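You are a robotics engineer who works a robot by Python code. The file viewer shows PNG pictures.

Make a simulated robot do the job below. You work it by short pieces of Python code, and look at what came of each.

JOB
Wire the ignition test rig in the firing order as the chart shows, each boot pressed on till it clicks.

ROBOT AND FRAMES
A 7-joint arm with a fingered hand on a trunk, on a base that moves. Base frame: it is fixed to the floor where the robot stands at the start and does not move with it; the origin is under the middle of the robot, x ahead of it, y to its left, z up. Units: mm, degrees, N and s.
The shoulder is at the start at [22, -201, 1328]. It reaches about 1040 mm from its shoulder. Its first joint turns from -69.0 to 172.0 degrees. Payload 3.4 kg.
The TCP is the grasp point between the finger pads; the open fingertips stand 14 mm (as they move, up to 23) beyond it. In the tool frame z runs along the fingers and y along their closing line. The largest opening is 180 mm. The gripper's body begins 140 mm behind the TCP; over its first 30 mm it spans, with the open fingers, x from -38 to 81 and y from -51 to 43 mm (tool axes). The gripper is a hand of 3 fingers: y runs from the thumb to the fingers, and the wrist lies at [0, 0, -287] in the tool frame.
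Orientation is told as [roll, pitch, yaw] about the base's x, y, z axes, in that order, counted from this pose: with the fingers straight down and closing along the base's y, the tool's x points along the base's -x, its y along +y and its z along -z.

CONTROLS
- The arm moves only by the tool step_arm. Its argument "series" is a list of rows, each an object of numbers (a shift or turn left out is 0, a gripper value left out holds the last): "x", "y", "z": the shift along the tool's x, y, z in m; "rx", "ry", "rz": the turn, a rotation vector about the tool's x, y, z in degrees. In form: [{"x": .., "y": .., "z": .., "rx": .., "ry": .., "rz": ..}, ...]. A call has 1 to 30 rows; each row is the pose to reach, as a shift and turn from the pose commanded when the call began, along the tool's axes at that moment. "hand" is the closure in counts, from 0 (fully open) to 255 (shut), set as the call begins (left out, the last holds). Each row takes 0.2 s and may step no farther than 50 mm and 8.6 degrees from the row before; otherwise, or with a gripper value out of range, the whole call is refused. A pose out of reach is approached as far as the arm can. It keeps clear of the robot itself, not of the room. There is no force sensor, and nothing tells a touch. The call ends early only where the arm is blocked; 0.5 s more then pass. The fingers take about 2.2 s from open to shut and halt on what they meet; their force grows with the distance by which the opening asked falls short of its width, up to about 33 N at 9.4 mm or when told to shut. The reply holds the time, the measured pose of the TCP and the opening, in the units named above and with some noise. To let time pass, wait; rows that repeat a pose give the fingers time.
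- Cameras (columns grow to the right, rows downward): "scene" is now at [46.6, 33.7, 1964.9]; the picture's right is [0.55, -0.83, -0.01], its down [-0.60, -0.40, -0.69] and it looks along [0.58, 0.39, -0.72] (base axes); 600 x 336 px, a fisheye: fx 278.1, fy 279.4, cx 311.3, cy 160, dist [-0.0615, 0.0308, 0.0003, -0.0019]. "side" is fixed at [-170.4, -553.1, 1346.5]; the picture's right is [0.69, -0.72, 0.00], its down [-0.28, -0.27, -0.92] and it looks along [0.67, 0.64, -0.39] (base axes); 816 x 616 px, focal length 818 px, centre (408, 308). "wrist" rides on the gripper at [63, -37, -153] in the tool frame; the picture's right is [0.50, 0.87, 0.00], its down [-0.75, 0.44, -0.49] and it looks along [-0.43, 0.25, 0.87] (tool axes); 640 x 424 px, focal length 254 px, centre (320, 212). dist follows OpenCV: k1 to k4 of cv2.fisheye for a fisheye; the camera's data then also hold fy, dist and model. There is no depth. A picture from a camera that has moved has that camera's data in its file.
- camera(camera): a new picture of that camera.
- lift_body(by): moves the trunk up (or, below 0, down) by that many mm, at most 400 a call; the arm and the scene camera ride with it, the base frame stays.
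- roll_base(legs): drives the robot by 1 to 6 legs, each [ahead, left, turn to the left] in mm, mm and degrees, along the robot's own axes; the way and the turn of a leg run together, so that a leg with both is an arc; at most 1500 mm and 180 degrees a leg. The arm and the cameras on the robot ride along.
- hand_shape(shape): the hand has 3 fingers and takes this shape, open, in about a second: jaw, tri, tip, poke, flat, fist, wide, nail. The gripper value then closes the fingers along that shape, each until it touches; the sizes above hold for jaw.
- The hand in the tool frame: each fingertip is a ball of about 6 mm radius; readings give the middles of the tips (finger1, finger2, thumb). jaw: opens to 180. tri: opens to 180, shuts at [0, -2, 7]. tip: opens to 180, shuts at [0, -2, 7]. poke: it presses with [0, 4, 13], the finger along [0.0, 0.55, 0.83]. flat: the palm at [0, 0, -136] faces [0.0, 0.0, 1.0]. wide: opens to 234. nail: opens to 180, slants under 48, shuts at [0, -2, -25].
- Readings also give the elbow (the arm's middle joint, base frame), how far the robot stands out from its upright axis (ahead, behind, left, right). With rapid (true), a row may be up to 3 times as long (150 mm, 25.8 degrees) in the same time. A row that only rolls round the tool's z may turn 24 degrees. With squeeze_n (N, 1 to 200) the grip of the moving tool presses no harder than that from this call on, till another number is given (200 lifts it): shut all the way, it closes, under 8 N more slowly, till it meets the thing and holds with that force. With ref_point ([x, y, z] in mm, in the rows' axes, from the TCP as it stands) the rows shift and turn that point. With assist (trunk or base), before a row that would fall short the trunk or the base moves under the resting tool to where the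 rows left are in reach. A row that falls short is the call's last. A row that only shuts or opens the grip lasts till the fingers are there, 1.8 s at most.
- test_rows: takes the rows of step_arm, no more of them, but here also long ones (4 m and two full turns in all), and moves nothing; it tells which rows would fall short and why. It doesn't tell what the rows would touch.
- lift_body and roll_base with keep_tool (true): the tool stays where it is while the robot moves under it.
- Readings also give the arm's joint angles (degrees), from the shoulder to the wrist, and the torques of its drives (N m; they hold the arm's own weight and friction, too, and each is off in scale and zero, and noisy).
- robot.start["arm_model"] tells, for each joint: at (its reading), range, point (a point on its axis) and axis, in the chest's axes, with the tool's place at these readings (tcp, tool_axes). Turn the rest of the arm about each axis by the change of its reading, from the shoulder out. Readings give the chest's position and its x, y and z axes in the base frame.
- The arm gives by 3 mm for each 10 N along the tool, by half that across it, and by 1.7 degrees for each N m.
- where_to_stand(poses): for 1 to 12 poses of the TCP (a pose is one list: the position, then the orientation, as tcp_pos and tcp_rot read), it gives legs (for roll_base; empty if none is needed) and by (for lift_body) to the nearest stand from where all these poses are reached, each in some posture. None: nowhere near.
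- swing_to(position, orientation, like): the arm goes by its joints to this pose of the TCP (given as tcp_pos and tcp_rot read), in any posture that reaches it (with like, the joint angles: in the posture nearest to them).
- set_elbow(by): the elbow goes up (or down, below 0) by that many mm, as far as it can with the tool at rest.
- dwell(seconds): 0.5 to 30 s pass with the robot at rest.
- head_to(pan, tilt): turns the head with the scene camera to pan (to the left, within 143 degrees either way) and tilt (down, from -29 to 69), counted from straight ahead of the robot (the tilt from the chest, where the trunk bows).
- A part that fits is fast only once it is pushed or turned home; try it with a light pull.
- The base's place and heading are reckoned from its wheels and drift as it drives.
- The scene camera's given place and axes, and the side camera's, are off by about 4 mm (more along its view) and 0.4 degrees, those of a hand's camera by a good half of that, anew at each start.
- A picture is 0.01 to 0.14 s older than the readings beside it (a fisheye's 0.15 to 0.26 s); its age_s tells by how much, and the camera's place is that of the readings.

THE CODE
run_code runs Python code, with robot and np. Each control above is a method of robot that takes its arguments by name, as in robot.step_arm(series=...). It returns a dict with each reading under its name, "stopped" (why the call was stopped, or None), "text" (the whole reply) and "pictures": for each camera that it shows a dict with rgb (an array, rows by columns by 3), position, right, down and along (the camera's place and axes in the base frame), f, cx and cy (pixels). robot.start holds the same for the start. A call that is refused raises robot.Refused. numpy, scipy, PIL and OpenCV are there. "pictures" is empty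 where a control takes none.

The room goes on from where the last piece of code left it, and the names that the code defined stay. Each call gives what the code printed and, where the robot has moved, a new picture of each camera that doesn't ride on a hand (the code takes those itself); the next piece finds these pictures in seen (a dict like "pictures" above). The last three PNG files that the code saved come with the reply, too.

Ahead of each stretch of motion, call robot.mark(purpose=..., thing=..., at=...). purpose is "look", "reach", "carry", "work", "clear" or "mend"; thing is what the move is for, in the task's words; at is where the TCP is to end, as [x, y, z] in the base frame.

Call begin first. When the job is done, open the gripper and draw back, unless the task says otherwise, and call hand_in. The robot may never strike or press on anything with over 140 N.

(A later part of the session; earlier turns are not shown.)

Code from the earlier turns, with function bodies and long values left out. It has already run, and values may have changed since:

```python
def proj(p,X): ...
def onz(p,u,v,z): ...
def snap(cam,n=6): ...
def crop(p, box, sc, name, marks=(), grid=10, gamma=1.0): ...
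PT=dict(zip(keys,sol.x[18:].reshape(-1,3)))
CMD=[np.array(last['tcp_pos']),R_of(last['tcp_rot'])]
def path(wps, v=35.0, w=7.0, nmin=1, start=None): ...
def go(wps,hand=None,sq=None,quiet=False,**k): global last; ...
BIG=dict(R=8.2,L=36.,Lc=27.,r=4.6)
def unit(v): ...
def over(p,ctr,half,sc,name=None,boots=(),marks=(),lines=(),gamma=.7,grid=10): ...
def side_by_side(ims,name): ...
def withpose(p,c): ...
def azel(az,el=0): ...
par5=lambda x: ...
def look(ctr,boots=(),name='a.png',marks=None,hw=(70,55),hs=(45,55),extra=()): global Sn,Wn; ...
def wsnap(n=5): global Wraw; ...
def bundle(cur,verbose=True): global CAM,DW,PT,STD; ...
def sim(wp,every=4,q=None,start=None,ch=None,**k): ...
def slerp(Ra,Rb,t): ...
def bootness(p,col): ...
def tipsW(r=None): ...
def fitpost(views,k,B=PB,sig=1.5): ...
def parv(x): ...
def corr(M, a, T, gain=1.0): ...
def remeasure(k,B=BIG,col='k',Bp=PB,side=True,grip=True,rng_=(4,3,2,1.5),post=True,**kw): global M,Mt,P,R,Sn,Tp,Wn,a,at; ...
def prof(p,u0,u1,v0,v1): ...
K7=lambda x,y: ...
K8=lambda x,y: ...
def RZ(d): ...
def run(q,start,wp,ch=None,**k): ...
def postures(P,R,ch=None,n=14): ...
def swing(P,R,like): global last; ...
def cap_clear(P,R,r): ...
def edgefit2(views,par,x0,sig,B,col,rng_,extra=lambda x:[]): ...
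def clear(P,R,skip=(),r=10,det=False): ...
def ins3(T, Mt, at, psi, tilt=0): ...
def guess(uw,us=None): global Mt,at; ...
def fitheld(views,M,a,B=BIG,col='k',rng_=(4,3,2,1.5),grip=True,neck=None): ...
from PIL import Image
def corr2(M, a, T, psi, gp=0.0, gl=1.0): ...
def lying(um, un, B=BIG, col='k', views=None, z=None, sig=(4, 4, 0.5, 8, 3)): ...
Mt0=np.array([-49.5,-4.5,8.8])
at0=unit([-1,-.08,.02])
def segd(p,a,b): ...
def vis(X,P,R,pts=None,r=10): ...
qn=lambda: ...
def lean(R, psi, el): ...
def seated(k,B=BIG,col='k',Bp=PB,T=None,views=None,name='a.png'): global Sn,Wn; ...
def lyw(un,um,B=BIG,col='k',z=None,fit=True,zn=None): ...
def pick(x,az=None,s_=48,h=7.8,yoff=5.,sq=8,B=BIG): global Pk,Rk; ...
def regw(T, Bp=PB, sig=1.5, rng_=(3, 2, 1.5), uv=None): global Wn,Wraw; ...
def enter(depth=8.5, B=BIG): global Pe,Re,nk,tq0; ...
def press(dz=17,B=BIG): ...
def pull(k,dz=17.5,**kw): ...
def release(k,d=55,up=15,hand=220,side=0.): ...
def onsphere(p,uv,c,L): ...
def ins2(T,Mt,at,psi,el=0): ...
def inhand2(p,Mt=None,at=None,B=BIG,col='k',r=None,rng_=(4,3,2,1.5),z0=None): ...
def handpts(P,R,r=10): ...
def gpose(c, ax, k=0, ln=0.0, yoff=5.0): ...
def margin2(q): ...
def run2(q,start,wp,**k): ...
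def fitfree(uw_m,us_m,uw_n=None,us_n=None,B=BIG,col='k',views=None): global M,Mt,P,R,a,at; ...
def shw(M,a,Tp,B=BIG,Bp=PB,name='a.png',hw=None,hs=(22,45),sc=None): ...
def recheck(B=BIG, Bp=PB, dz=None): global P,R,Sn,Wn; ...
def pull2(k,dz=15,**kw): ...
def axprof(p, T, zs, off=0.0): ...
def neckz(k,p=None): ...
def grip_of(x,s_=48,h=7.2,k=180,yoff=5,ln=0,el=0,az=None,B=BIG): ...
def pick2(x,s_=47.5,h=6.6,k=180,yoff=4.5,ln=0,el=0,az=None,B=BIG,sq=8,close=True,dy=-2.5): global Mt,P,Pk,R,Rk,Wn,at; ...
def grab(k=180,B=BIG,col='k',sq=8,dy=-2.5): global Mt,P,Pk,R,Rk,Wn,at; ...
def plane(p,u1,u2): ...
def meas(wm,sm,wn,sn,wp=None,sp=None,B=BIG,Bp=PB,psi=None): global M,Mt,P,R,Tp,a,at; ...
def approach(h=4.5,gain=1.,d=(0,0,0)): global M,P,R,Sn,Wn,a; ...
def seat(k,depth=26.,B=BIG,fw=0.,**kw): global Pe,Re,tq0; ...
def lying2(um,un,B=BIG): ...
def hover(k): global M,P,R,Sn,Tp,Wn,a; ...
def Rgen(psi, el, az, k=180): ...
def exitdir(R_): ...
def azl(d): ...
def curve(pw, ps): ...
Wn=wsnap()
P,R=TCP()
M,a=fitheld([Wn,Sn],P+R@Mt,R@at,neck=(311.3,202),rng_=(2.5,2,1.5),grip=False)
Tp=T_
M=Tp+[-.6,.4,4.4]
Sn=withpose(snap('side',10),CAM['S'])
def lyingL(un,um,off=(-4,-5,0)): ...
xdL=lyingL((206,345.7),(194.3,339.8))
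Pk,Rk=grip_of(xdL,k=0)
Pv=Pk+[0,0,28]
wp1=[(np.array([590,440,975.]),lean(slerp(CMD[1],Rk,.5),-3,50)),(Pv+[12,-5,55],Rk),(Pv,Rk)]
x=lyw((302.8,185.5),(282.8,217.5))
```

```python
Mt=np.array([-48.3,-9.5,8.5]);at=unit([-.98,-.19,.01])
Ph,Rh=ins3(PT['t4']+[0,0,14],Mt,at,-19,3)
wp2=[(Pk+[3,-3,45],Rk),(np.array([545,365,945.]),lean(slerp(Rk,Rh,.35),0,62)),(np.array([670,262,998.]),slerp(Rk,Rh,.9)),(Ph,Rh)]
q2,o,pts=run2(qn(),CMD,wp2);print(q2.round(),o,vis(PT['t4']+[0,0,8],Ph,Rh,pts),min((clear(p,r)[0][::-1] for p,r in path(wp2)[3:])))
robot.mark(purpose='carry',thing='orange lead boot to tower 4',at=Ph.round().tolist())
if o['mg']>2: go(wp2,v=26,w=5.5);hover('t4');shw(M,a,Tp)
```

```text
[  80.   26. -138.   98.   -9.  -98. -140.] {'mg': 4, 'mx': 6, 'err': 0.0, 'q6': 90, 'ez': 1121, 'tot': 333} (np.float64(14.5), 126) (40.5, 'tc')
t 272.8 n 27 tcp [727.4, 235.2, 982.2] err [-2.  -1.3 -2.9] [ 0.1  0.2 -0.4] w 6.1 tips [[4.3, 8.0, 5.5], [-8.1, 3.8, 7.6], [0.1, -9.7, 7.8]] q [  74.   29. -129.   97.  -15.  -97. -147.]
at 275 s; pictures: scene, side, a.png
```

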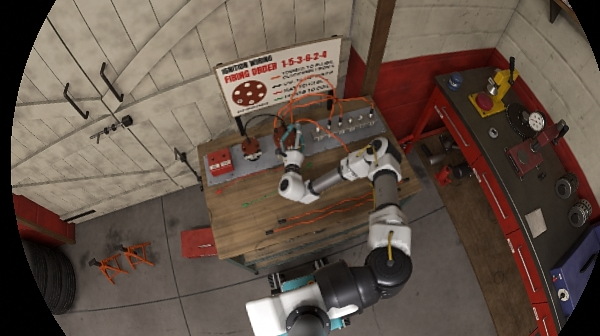

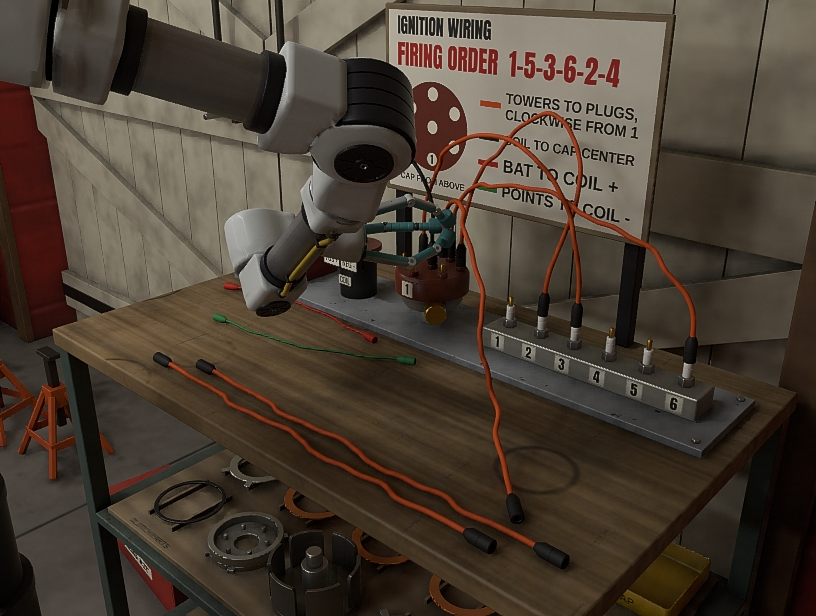

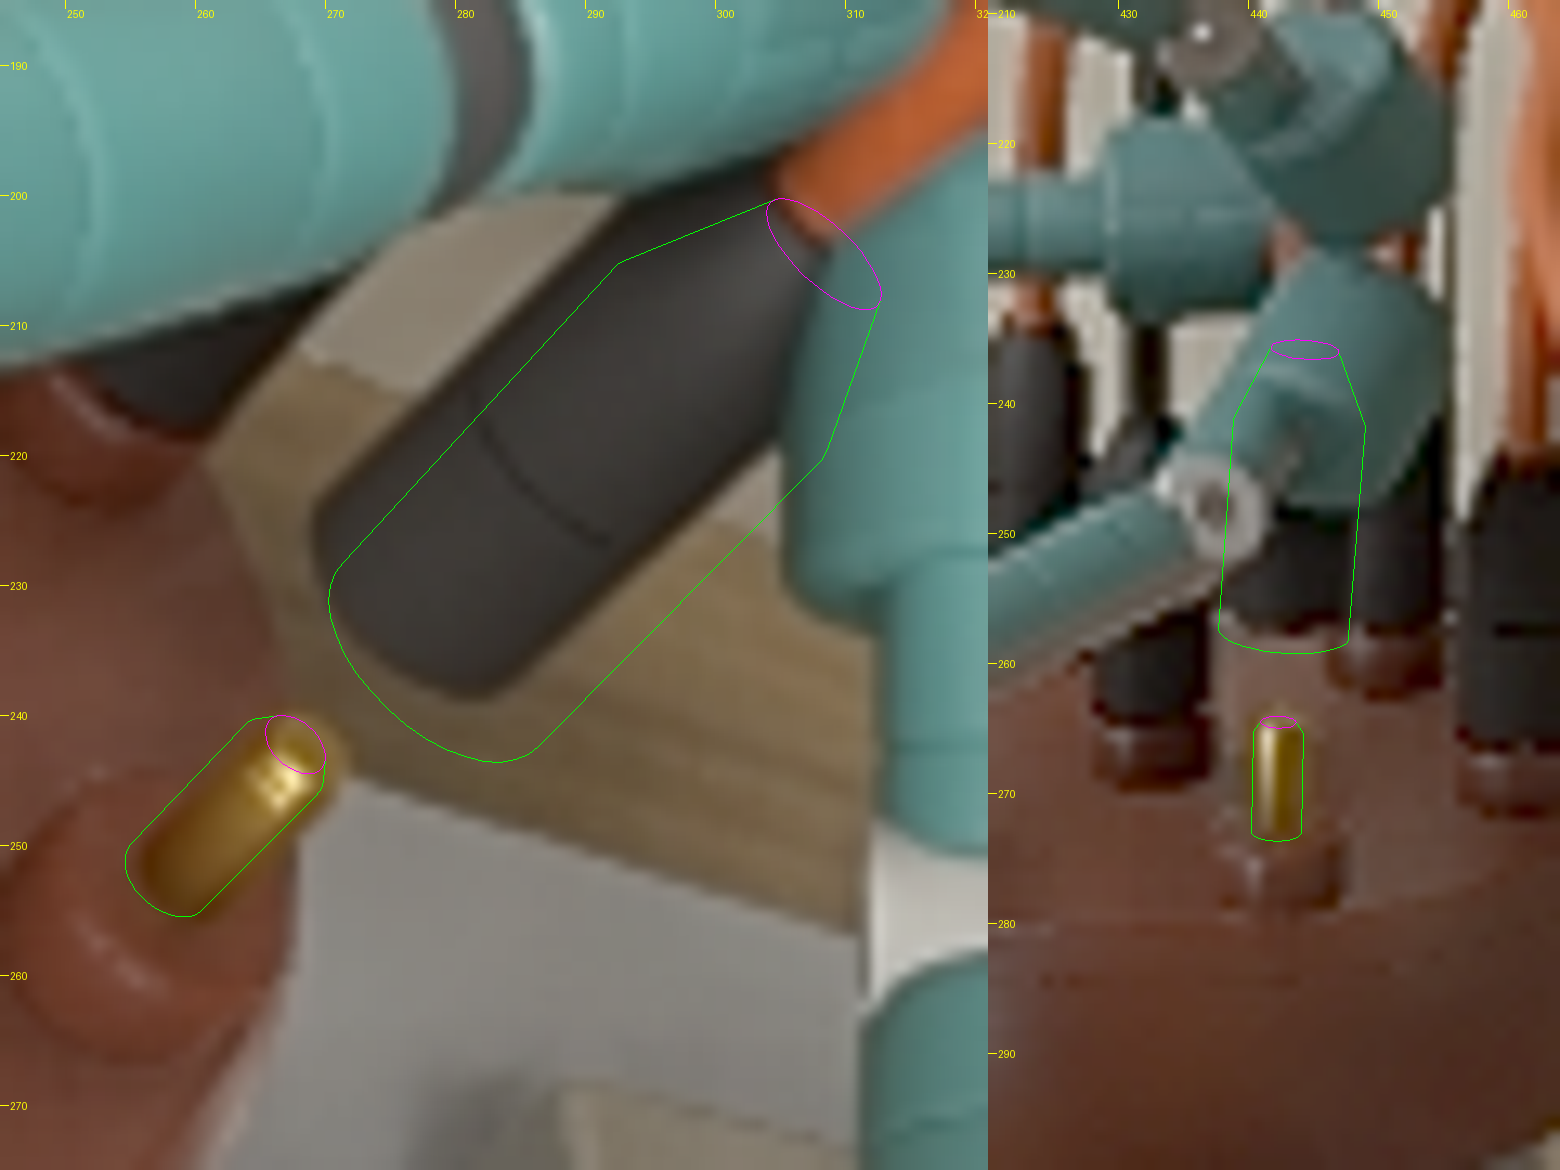

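```python
guess((278.3,230),(443,255.8))
M,a=fitheld([Wn],P+R@Mt,R@at,neck=(307.8,201),rng_=(2.5,2,1.5),grip=True);m1=M.copy()
um=proj(Wn,M);print(um)
meas(um,(443,255.8),(307.8,201),(444,240),(268.3,242.3),(442.3,264.5))
```

```text
guess [735.8 234.8 935.6] [array([-0.1,  0.2]), array([ 0.1, -0.1])]
edges [86] res 0.5 mouth [735.9 235.5 935.5] axis [  2.5   3.8 -99.9] lean 2.6 | tool [-45.5 -12.4  10.3] [-97.  -22.9   7.8] neck [-11.6  -4.4   7.5]
[277.3 229.8]
mouth-post [ 2.   0.7 13.5] post [734.2 234.6 921.7] res [array([-0.,  0.]), array([ 0., -0.])] [array([-0.1,  0.1]), array([ 0. , -0.1])] 
lean along/left [-1.2  2.6] tool mouth [-45.8 -12.3  10.6] neck [-11.8  -4.3   9. ]
at 275 s; pictures: a.png
```

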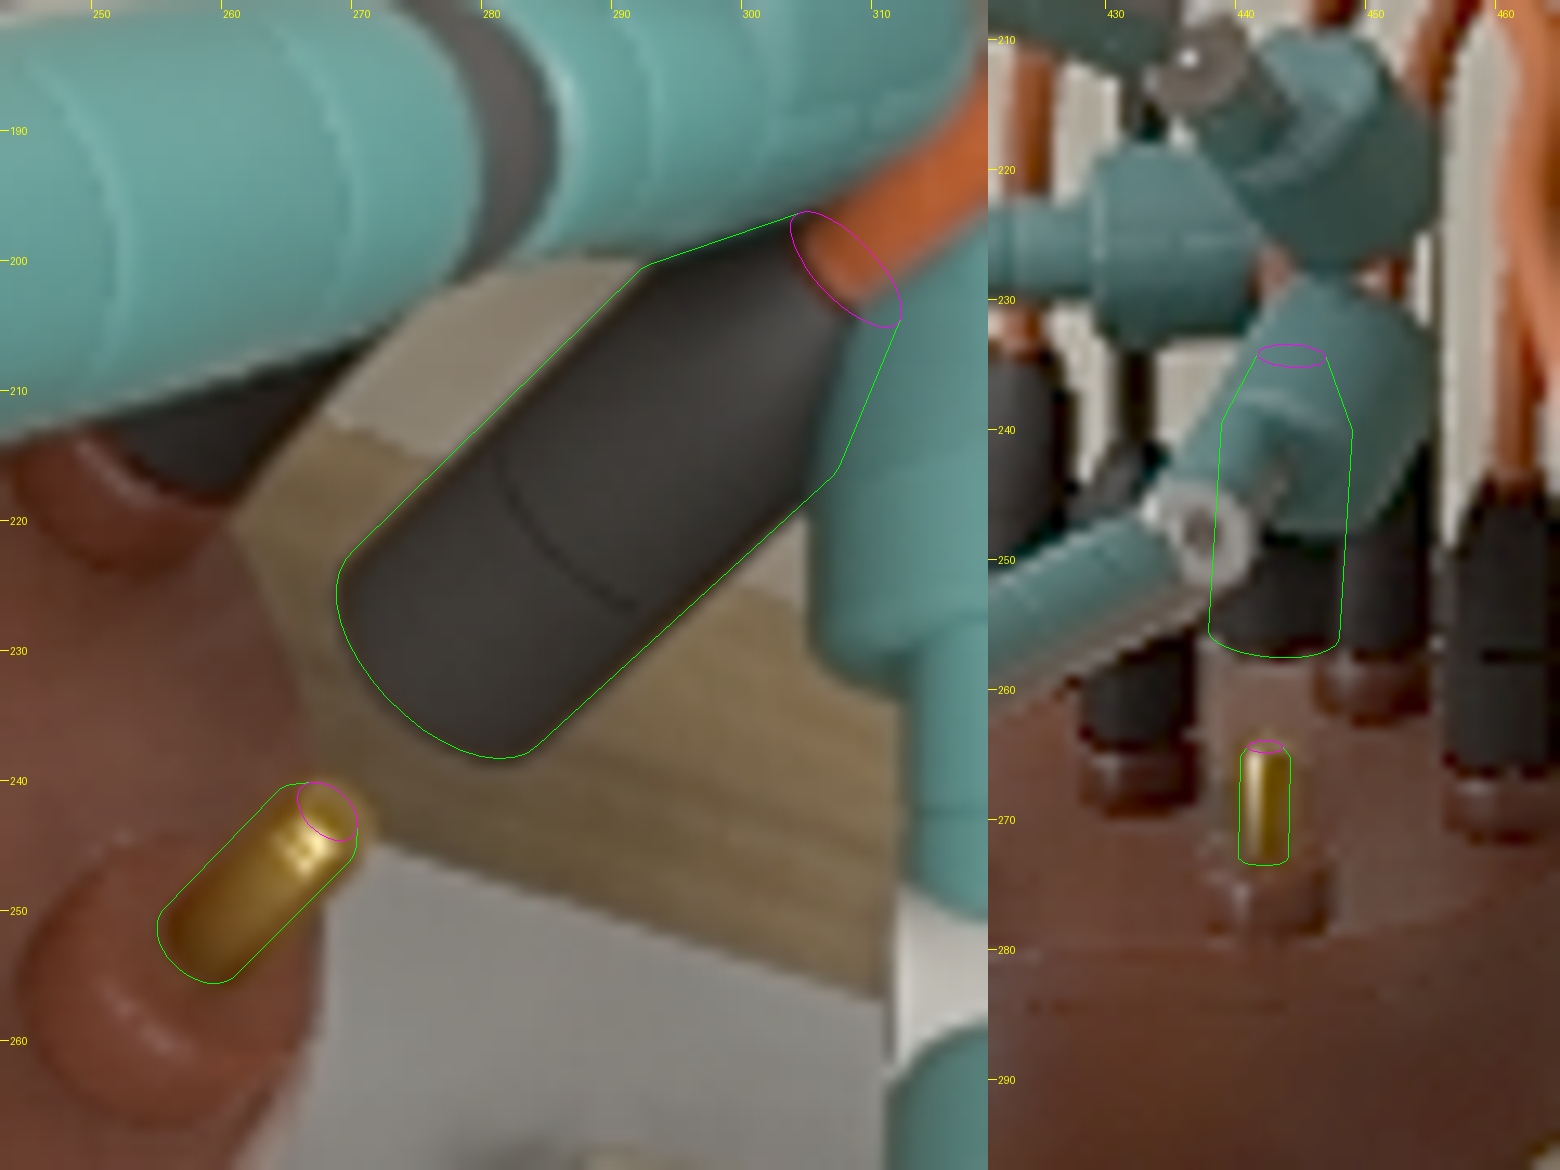

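```python
import inspect
robot.mark(purpose='carry',thing='orange lead to tower 4',at=(CMD[0]+[-2,-1,-9]).round().tolist())
approach(); shw(M,a,Tp); print(proj(Wn,M),proj(Sn,M),proj(Wn,M-a*35),proj(Sn,M-a*35),proj(Wn,Tp),proj(Sn,Tp))
```

```text
t 276.6 n 4 tcp [726.5, 239.2, 974.5] err [-0.7  1.  -1.4] [0.2 0.2 0.1] w 5.4 tips [[3.6, 7.1, 6.2], [-8.1, 3.8, 7.6], [0.1, -9.7, 7.8]] q [  73.   28. -130.   95.  -16.  -98. -148.]
[277.3 229.8] [442.6 260.4] [308.1 200.7] [443.  238.8] [272.  235.2] [442.3 264.4]
at 278 s; pictures: scene, side, a.png
```

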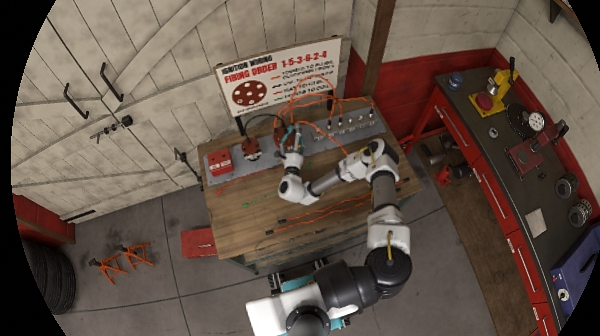

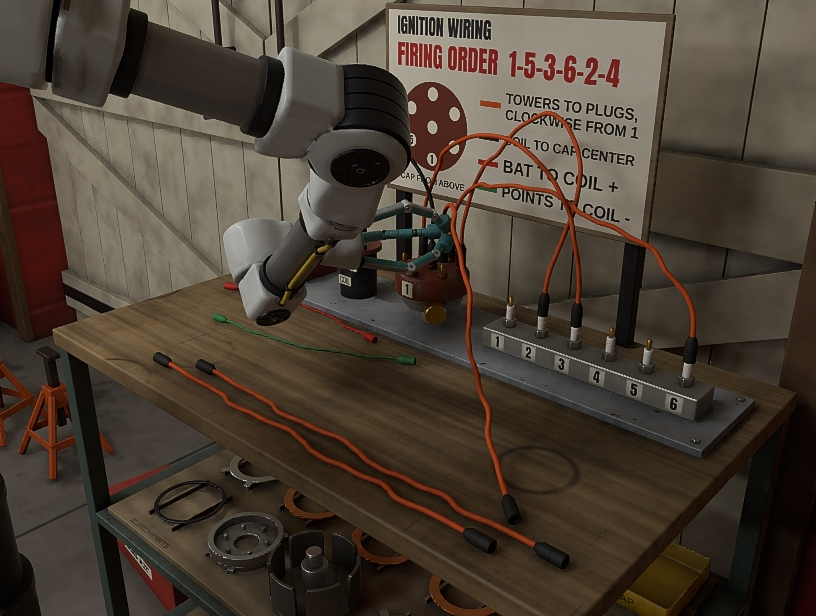

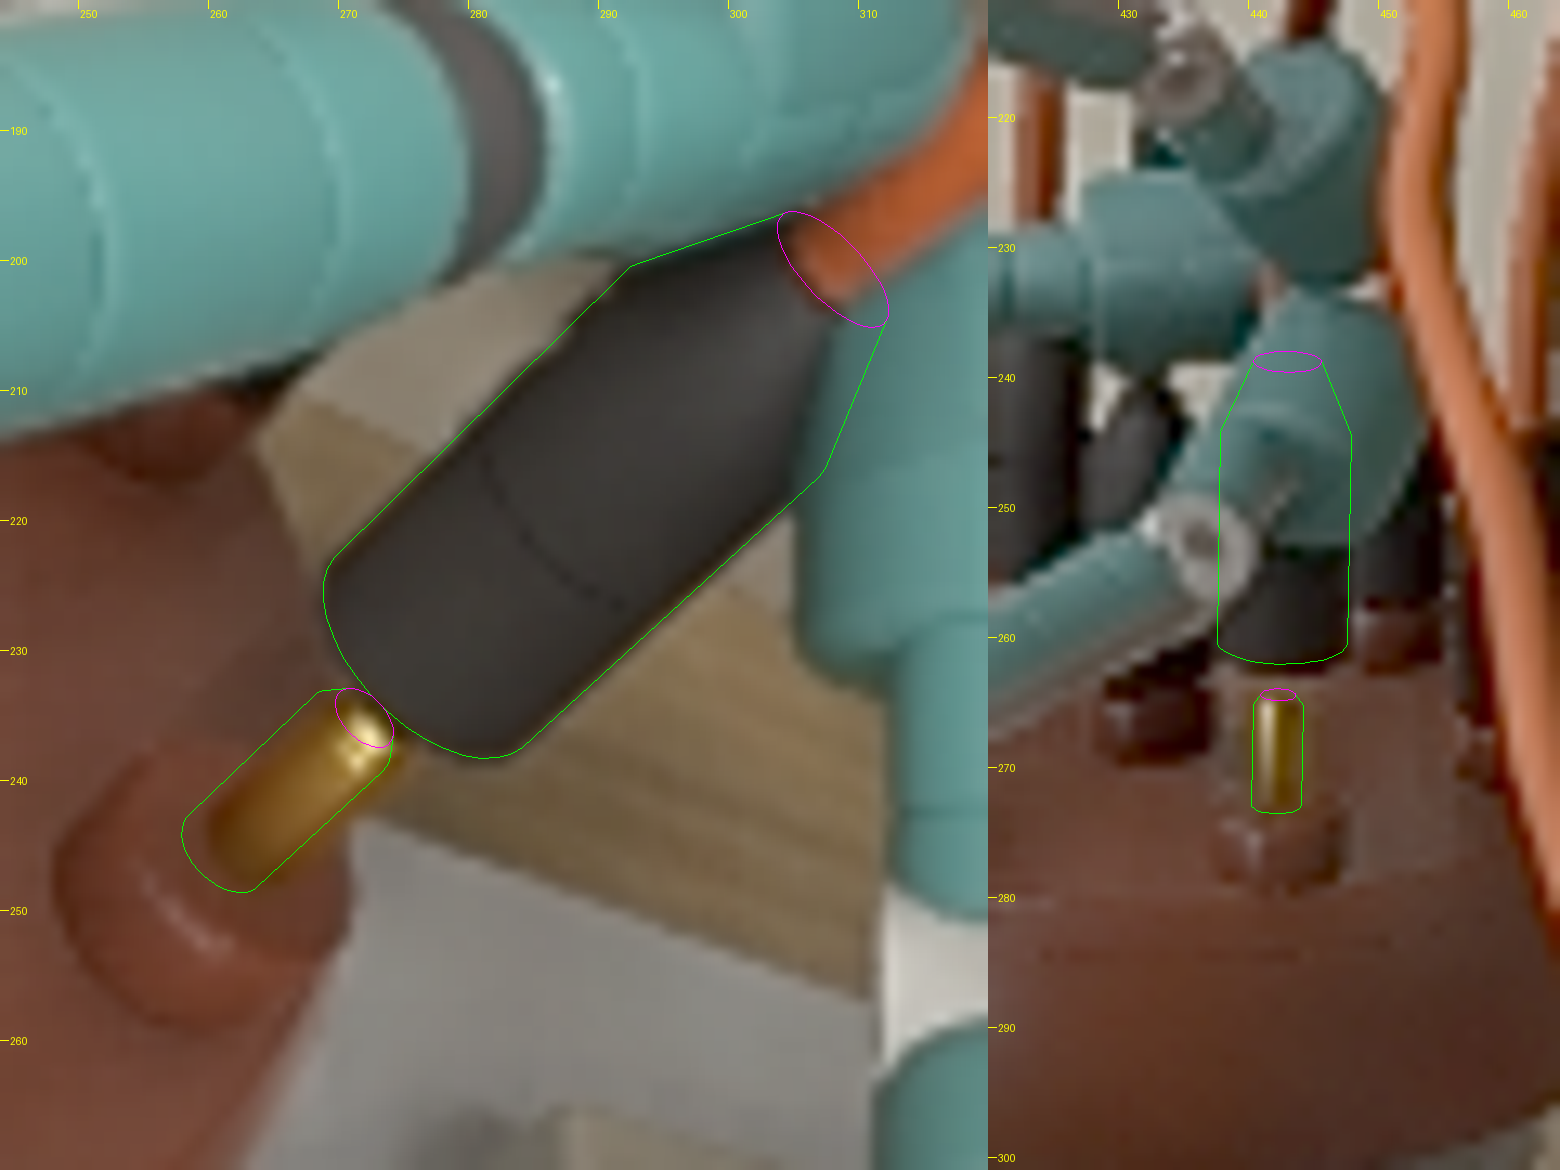

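```python
meas((277.6,230.0),(442.6,260.8),(308.0,200.9),(443.0,238.8),(273.1,235.8),(442.3,264.6))
```

```text
mouth-post [1.  0.3 6. ] post [733.6 234.  922. ] res [array([-0.2,  0.3]), array([ 0.1, -0.2])] [array([-0.1,  0.2]), array([ 0.1, -0.1])] 
lean along/left [-0.1 -0.4] tool mouth [-46.2 -12.1  10.6] neck [-12.1  -4.2   9. ]
at 278 s; pictures: a.png
```

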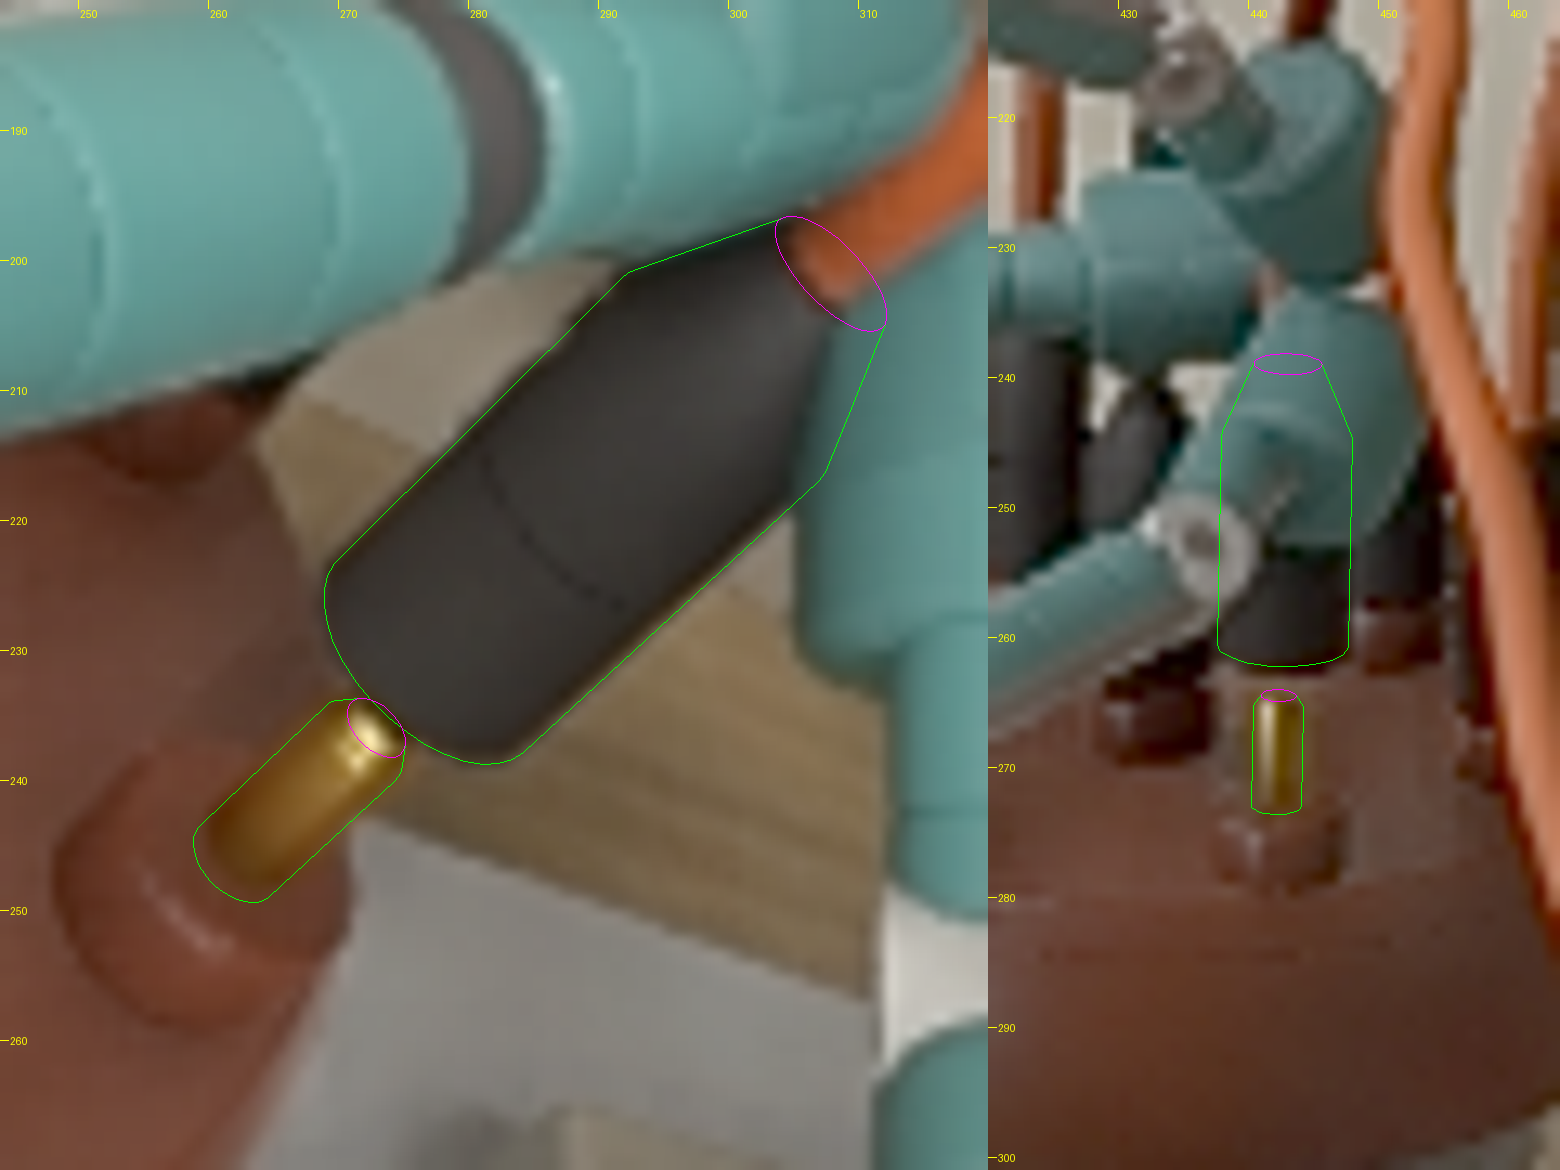

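```python
seat('tower 4',depth=25.)
```

```text
t 280.2 n 9 tcp [726.9, 237.9, 953.1] err [0.8 0.2 8.2] [ 0.2 -0.6 -0. ] w 6.0 tips [[3.6, 7.1, 6.2], [-7.1, 4.3, 6.0], [0.2, -8.8, 7.4]] q [  68.   27. -128.   90.  -19.  -97. -148.]
mouth by hand - post [  1.2  -0.8 -16.8] actual-cmd [-0.2 -2.7  8.3] dtorq [-8.4 -0.4 -4.9  1.9  2.7  3.4 -0. ]
at 280 s; pictures: scene, side, a.png
```

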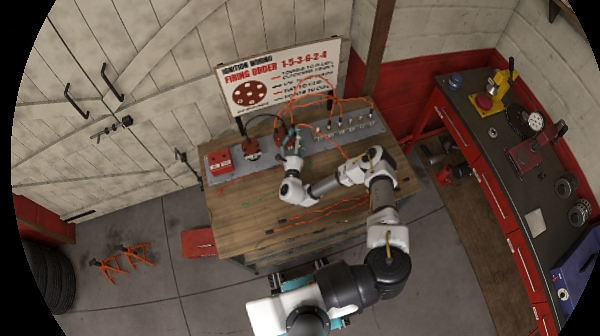

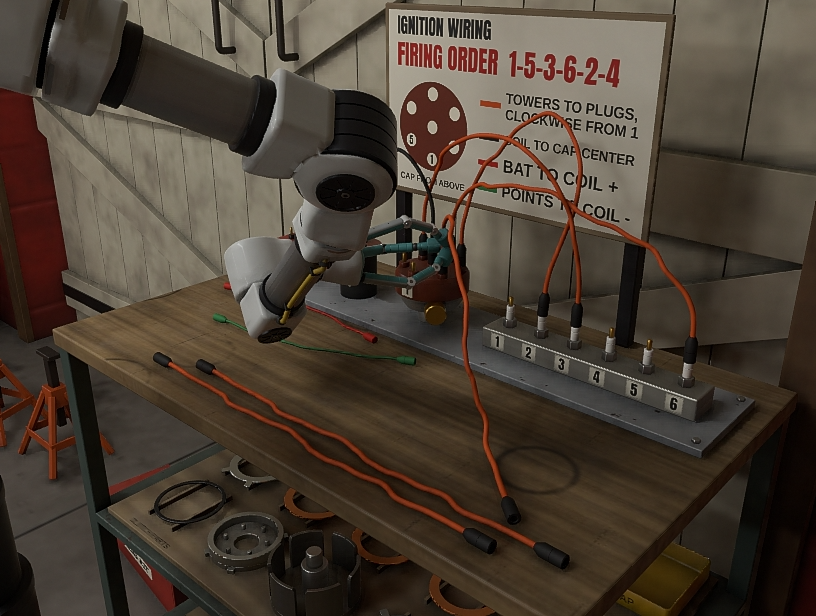

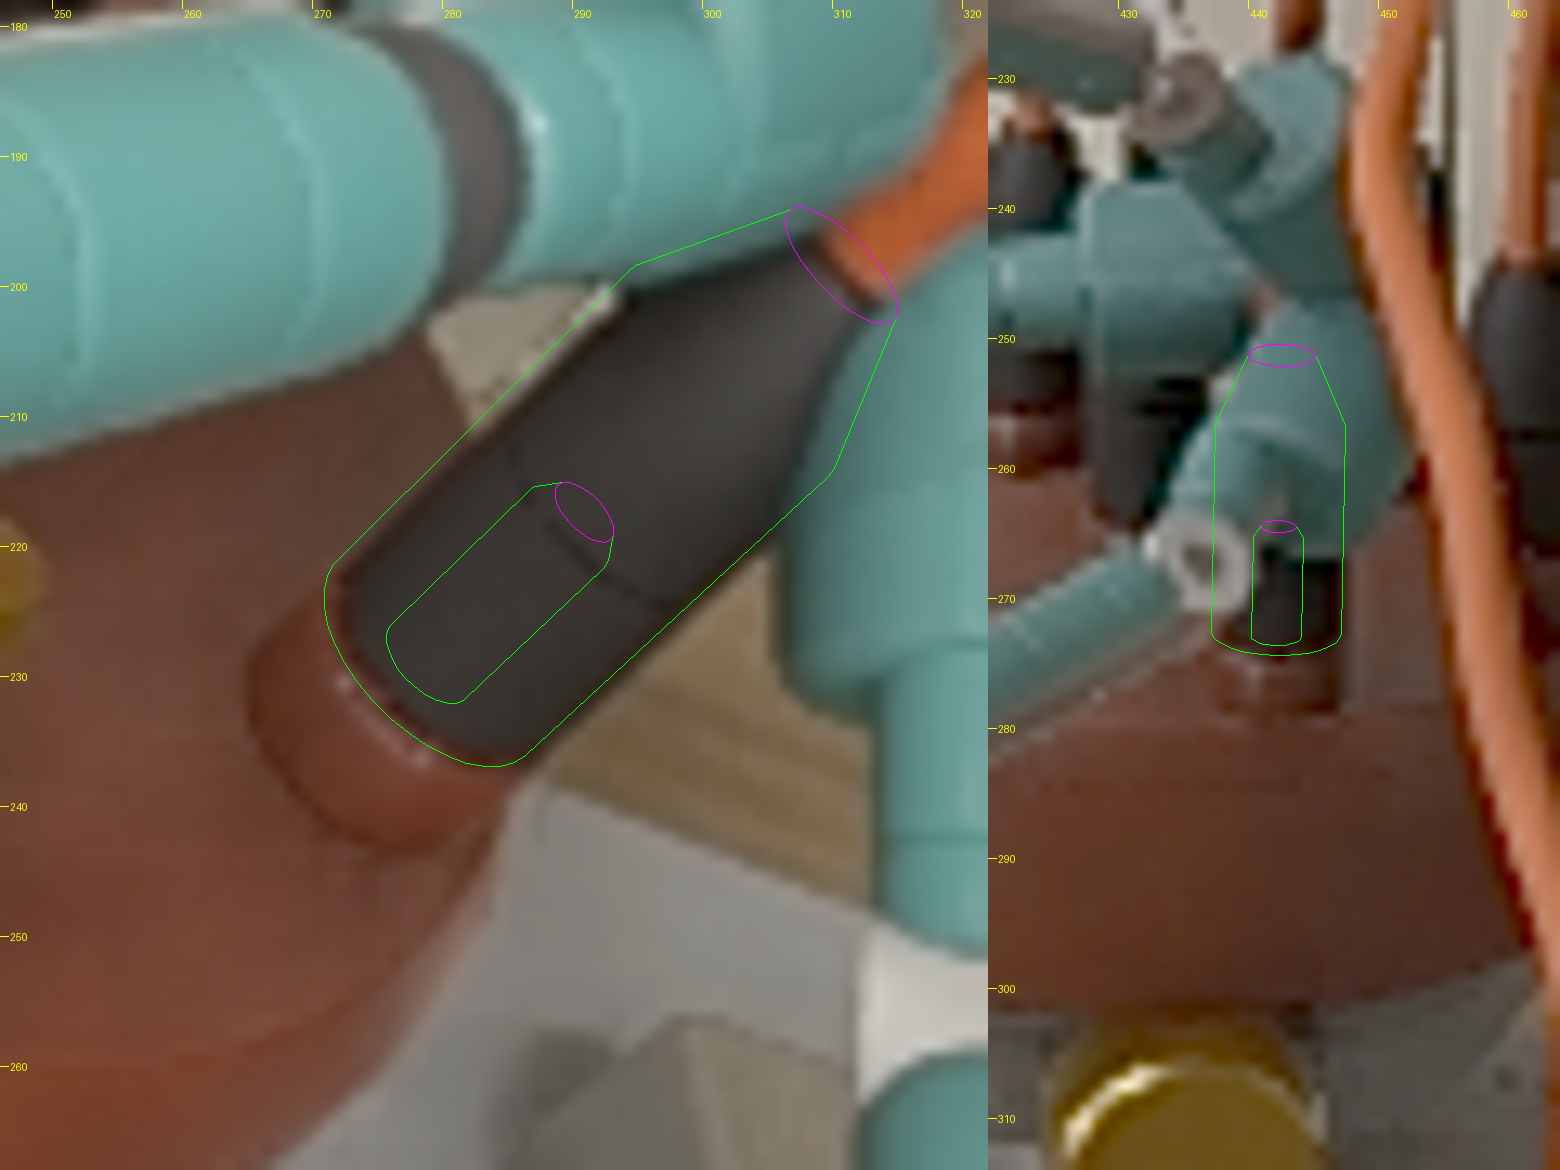

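```python
pull2('tower 4',16)
```

```text
t 281.6 n 4 tcp [725.2, 235.7, 958.4] err [-0.9 -2.  -2.5] [0.1 0.5 0.2] w 6.0 tips [[4.4, 6.8, 6.8], [-7.5, 4.4, 7.5], [-0.1, -9.7, 6.8]] q [  69.   28. -128.   92.  -18.  -97. -149.]
mouth by hand - post [ -0.1   0.3 -11.5] actual-cmd [-0.6 -1.7 -2.2] dtorq [ 4.7 -0.1  2.4  0.3 -1.  -1.1 -0.1]
at 282 s; pictures: scene, side, a.png
```

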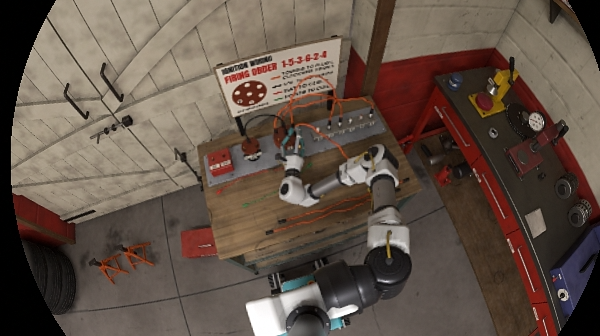

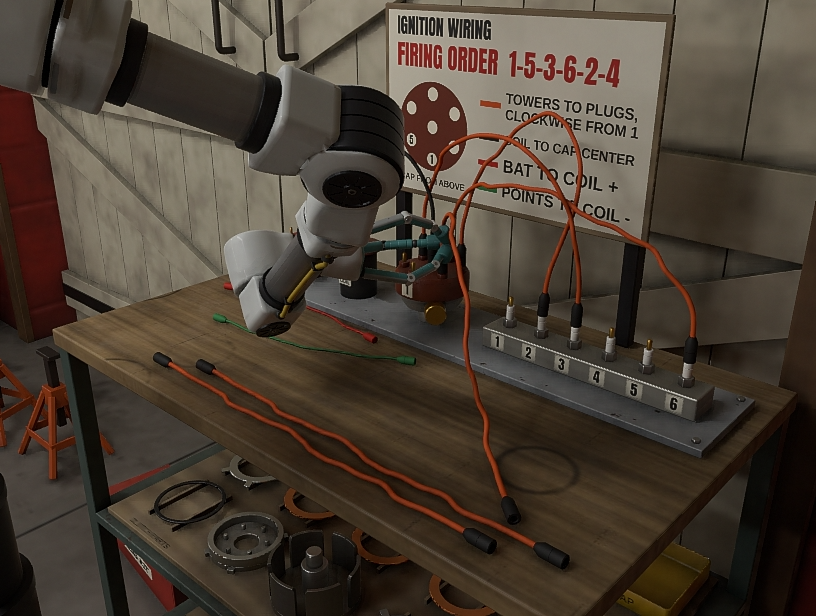

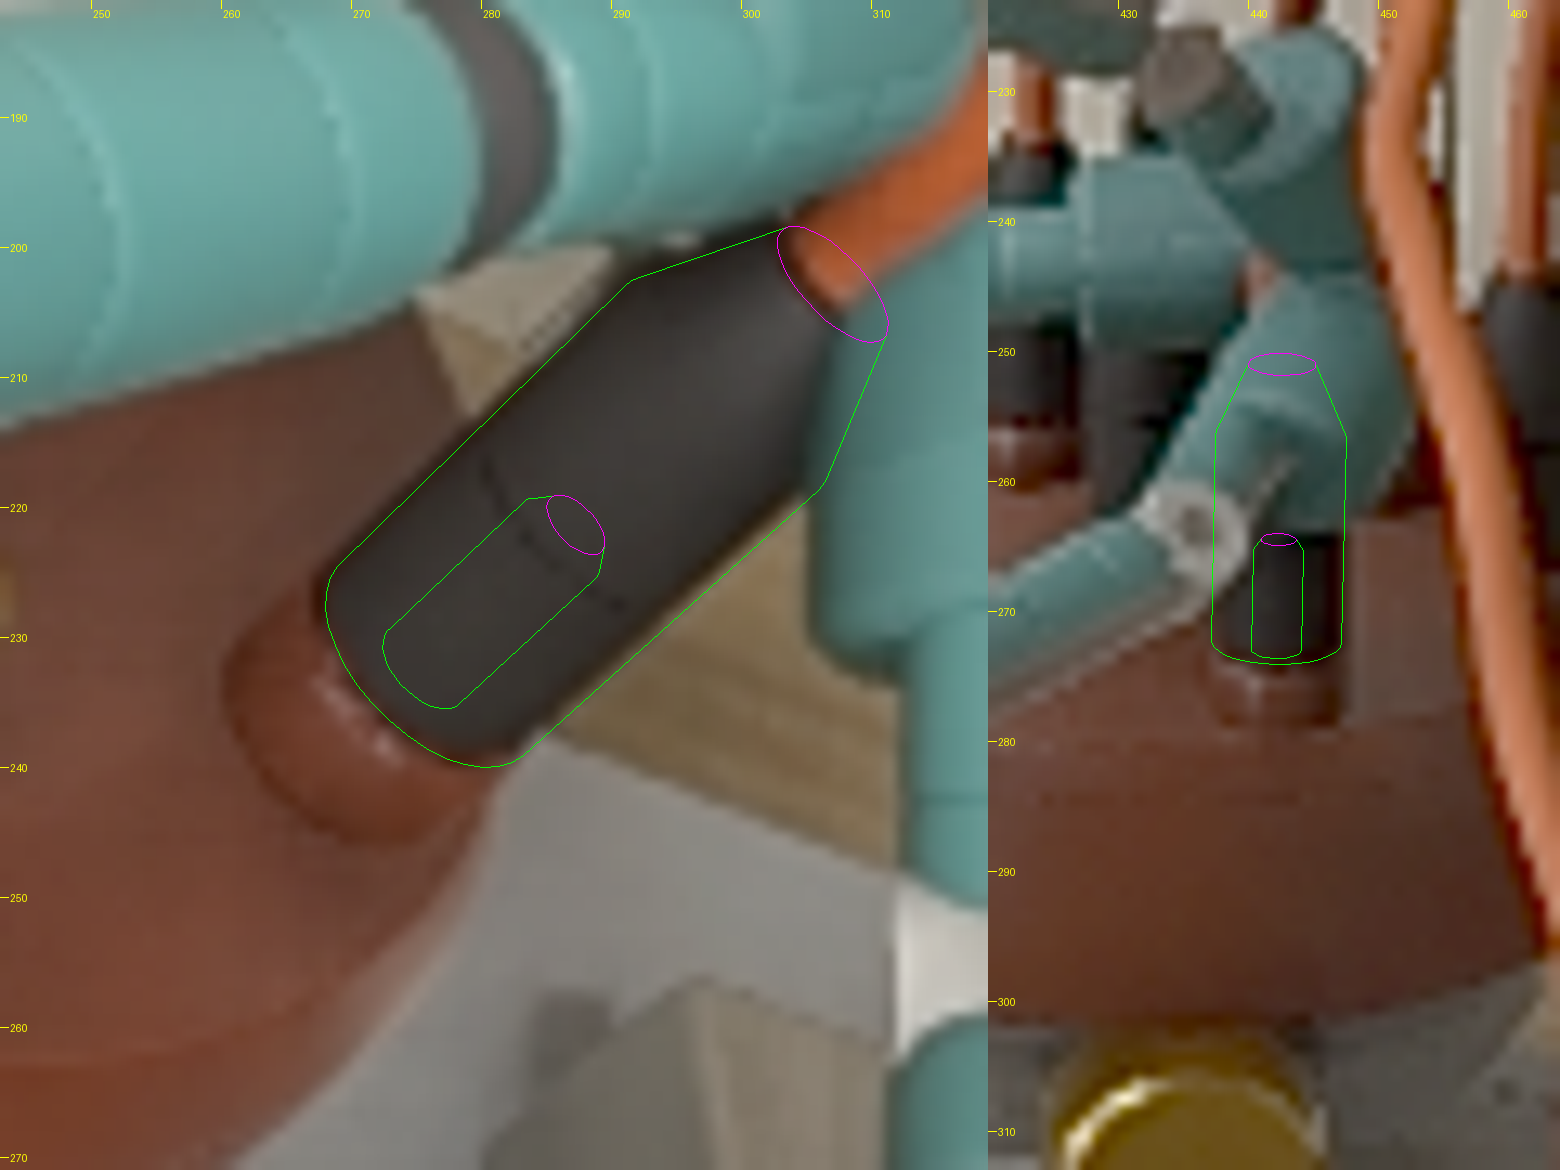

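```python
release('t4')
Sn=withpose(snap('side',8),CAM['S'])
print(neckz('t4'))
side_by_side([over(Sn,PT['t4'],(40,40),10,gamma=.55),over(Sn,(508,500),(40,40),10,gamma=.7)],'a.png')
```

```text
t 283.0 n 3 tcp [724.3, 237.1, 959.1] err [-1.8 -0.6 -0.3] [ 0.2  0.1 -0.2] w 25.2 tips [[17.9, 10.3, 7.3], [-15.5, 9.9, 7.5], [-0.4, -18.5, 6.8]] q [  69.   28. -128.   92.  -18.  -97. -149.]
t 284.5 n 4 tcp [674.4, 256.4, 979.0] err [0.2 0.6 0.8] [ 0.3  0.1 -0.1] w 24.9 tips [[16.7, 8.9, 6.7], [-15.5, 9.9, 7.5], [-0.4, -18.5, 6.8]] q [  68.   29. -127.  102.  -20. -105. -152.]
22.3
at 285 s; pictures: scene, side, a.png
```

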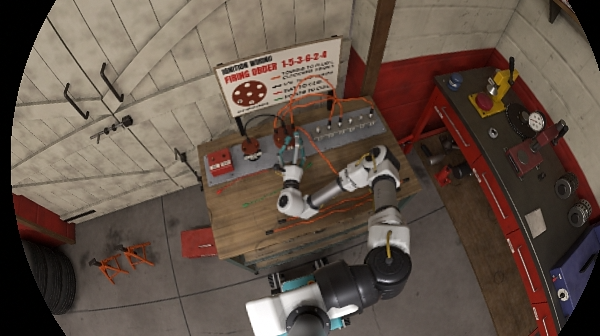

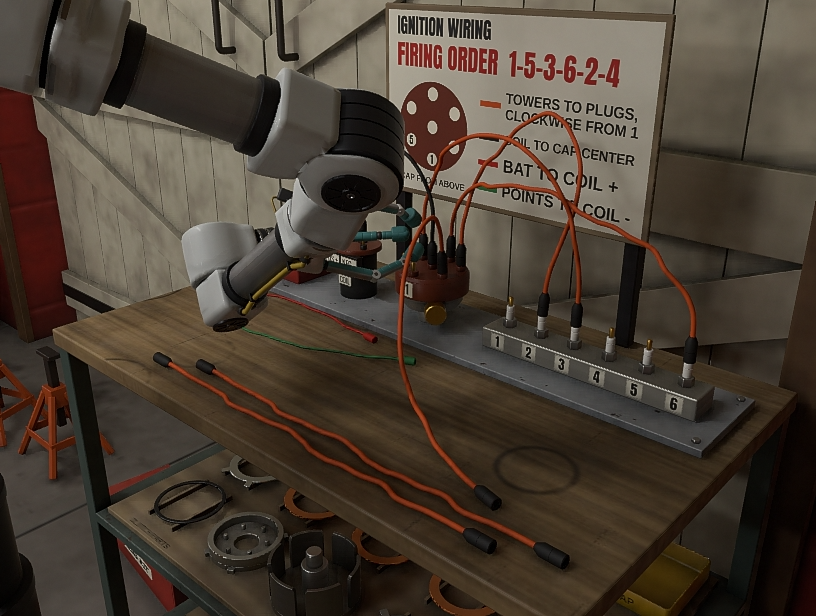

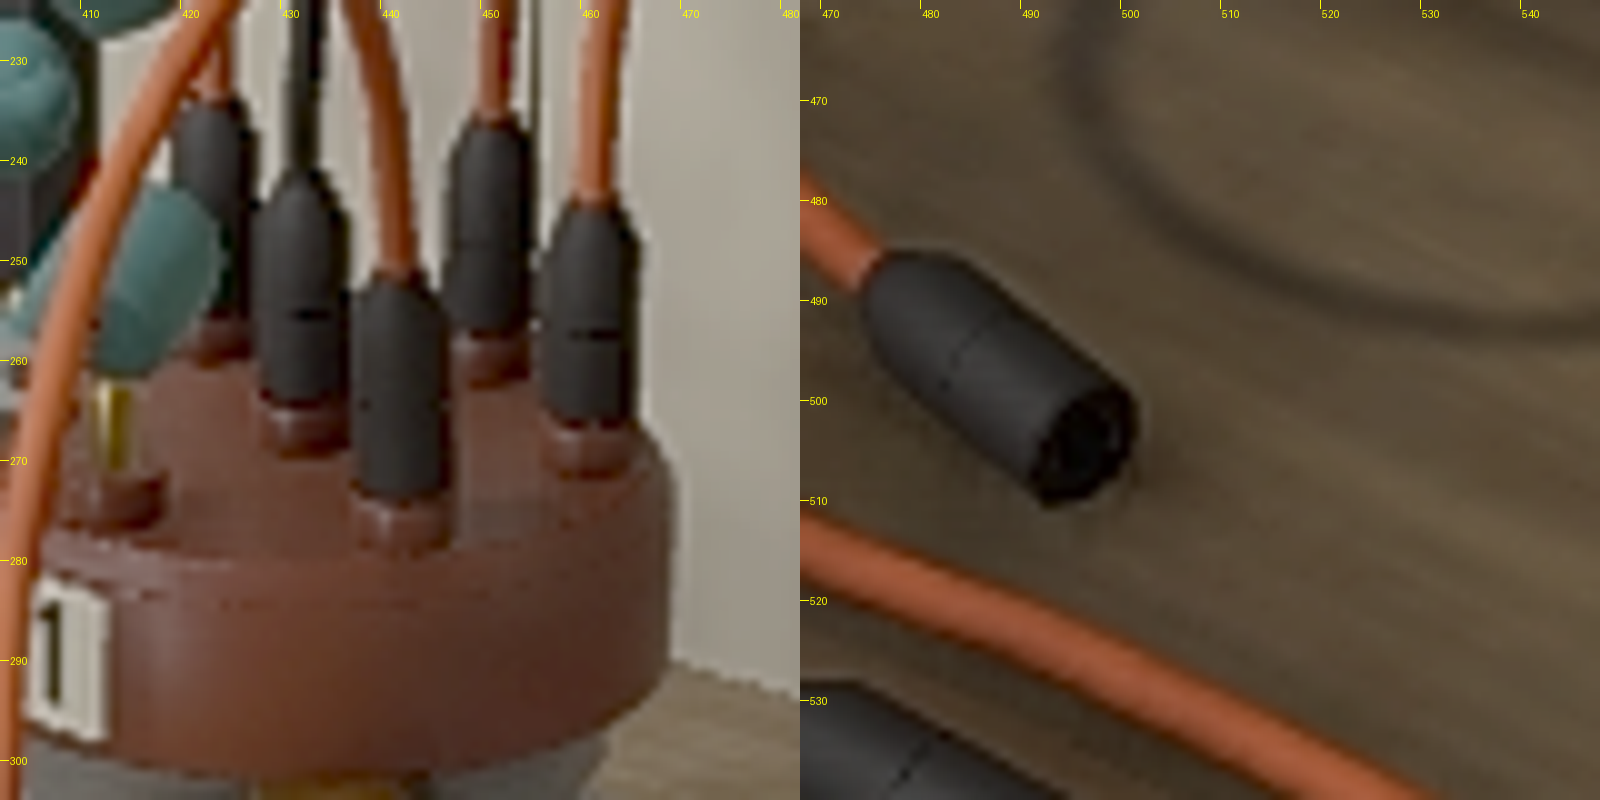

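```python
x=lying2((496.3,504.6),(475.3,487.5))
Wn=wsnap();Image.fromarray(Wn['rgb']).resize((1280,848)).save('a.png')
C=snap('scene',6);crop(C,(250,80,400,240),7,'b.png',gamma=.8)
print([k for k in CAM], PT['p4'])
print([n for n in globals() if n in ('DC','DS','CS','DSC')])
```

```text
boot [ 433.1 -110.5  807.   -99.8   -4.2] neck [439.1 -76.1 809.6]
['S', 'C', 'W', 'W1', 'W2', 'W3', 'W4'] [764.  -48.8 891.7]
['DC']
at 285 s; pictures: a.png, b.png
```

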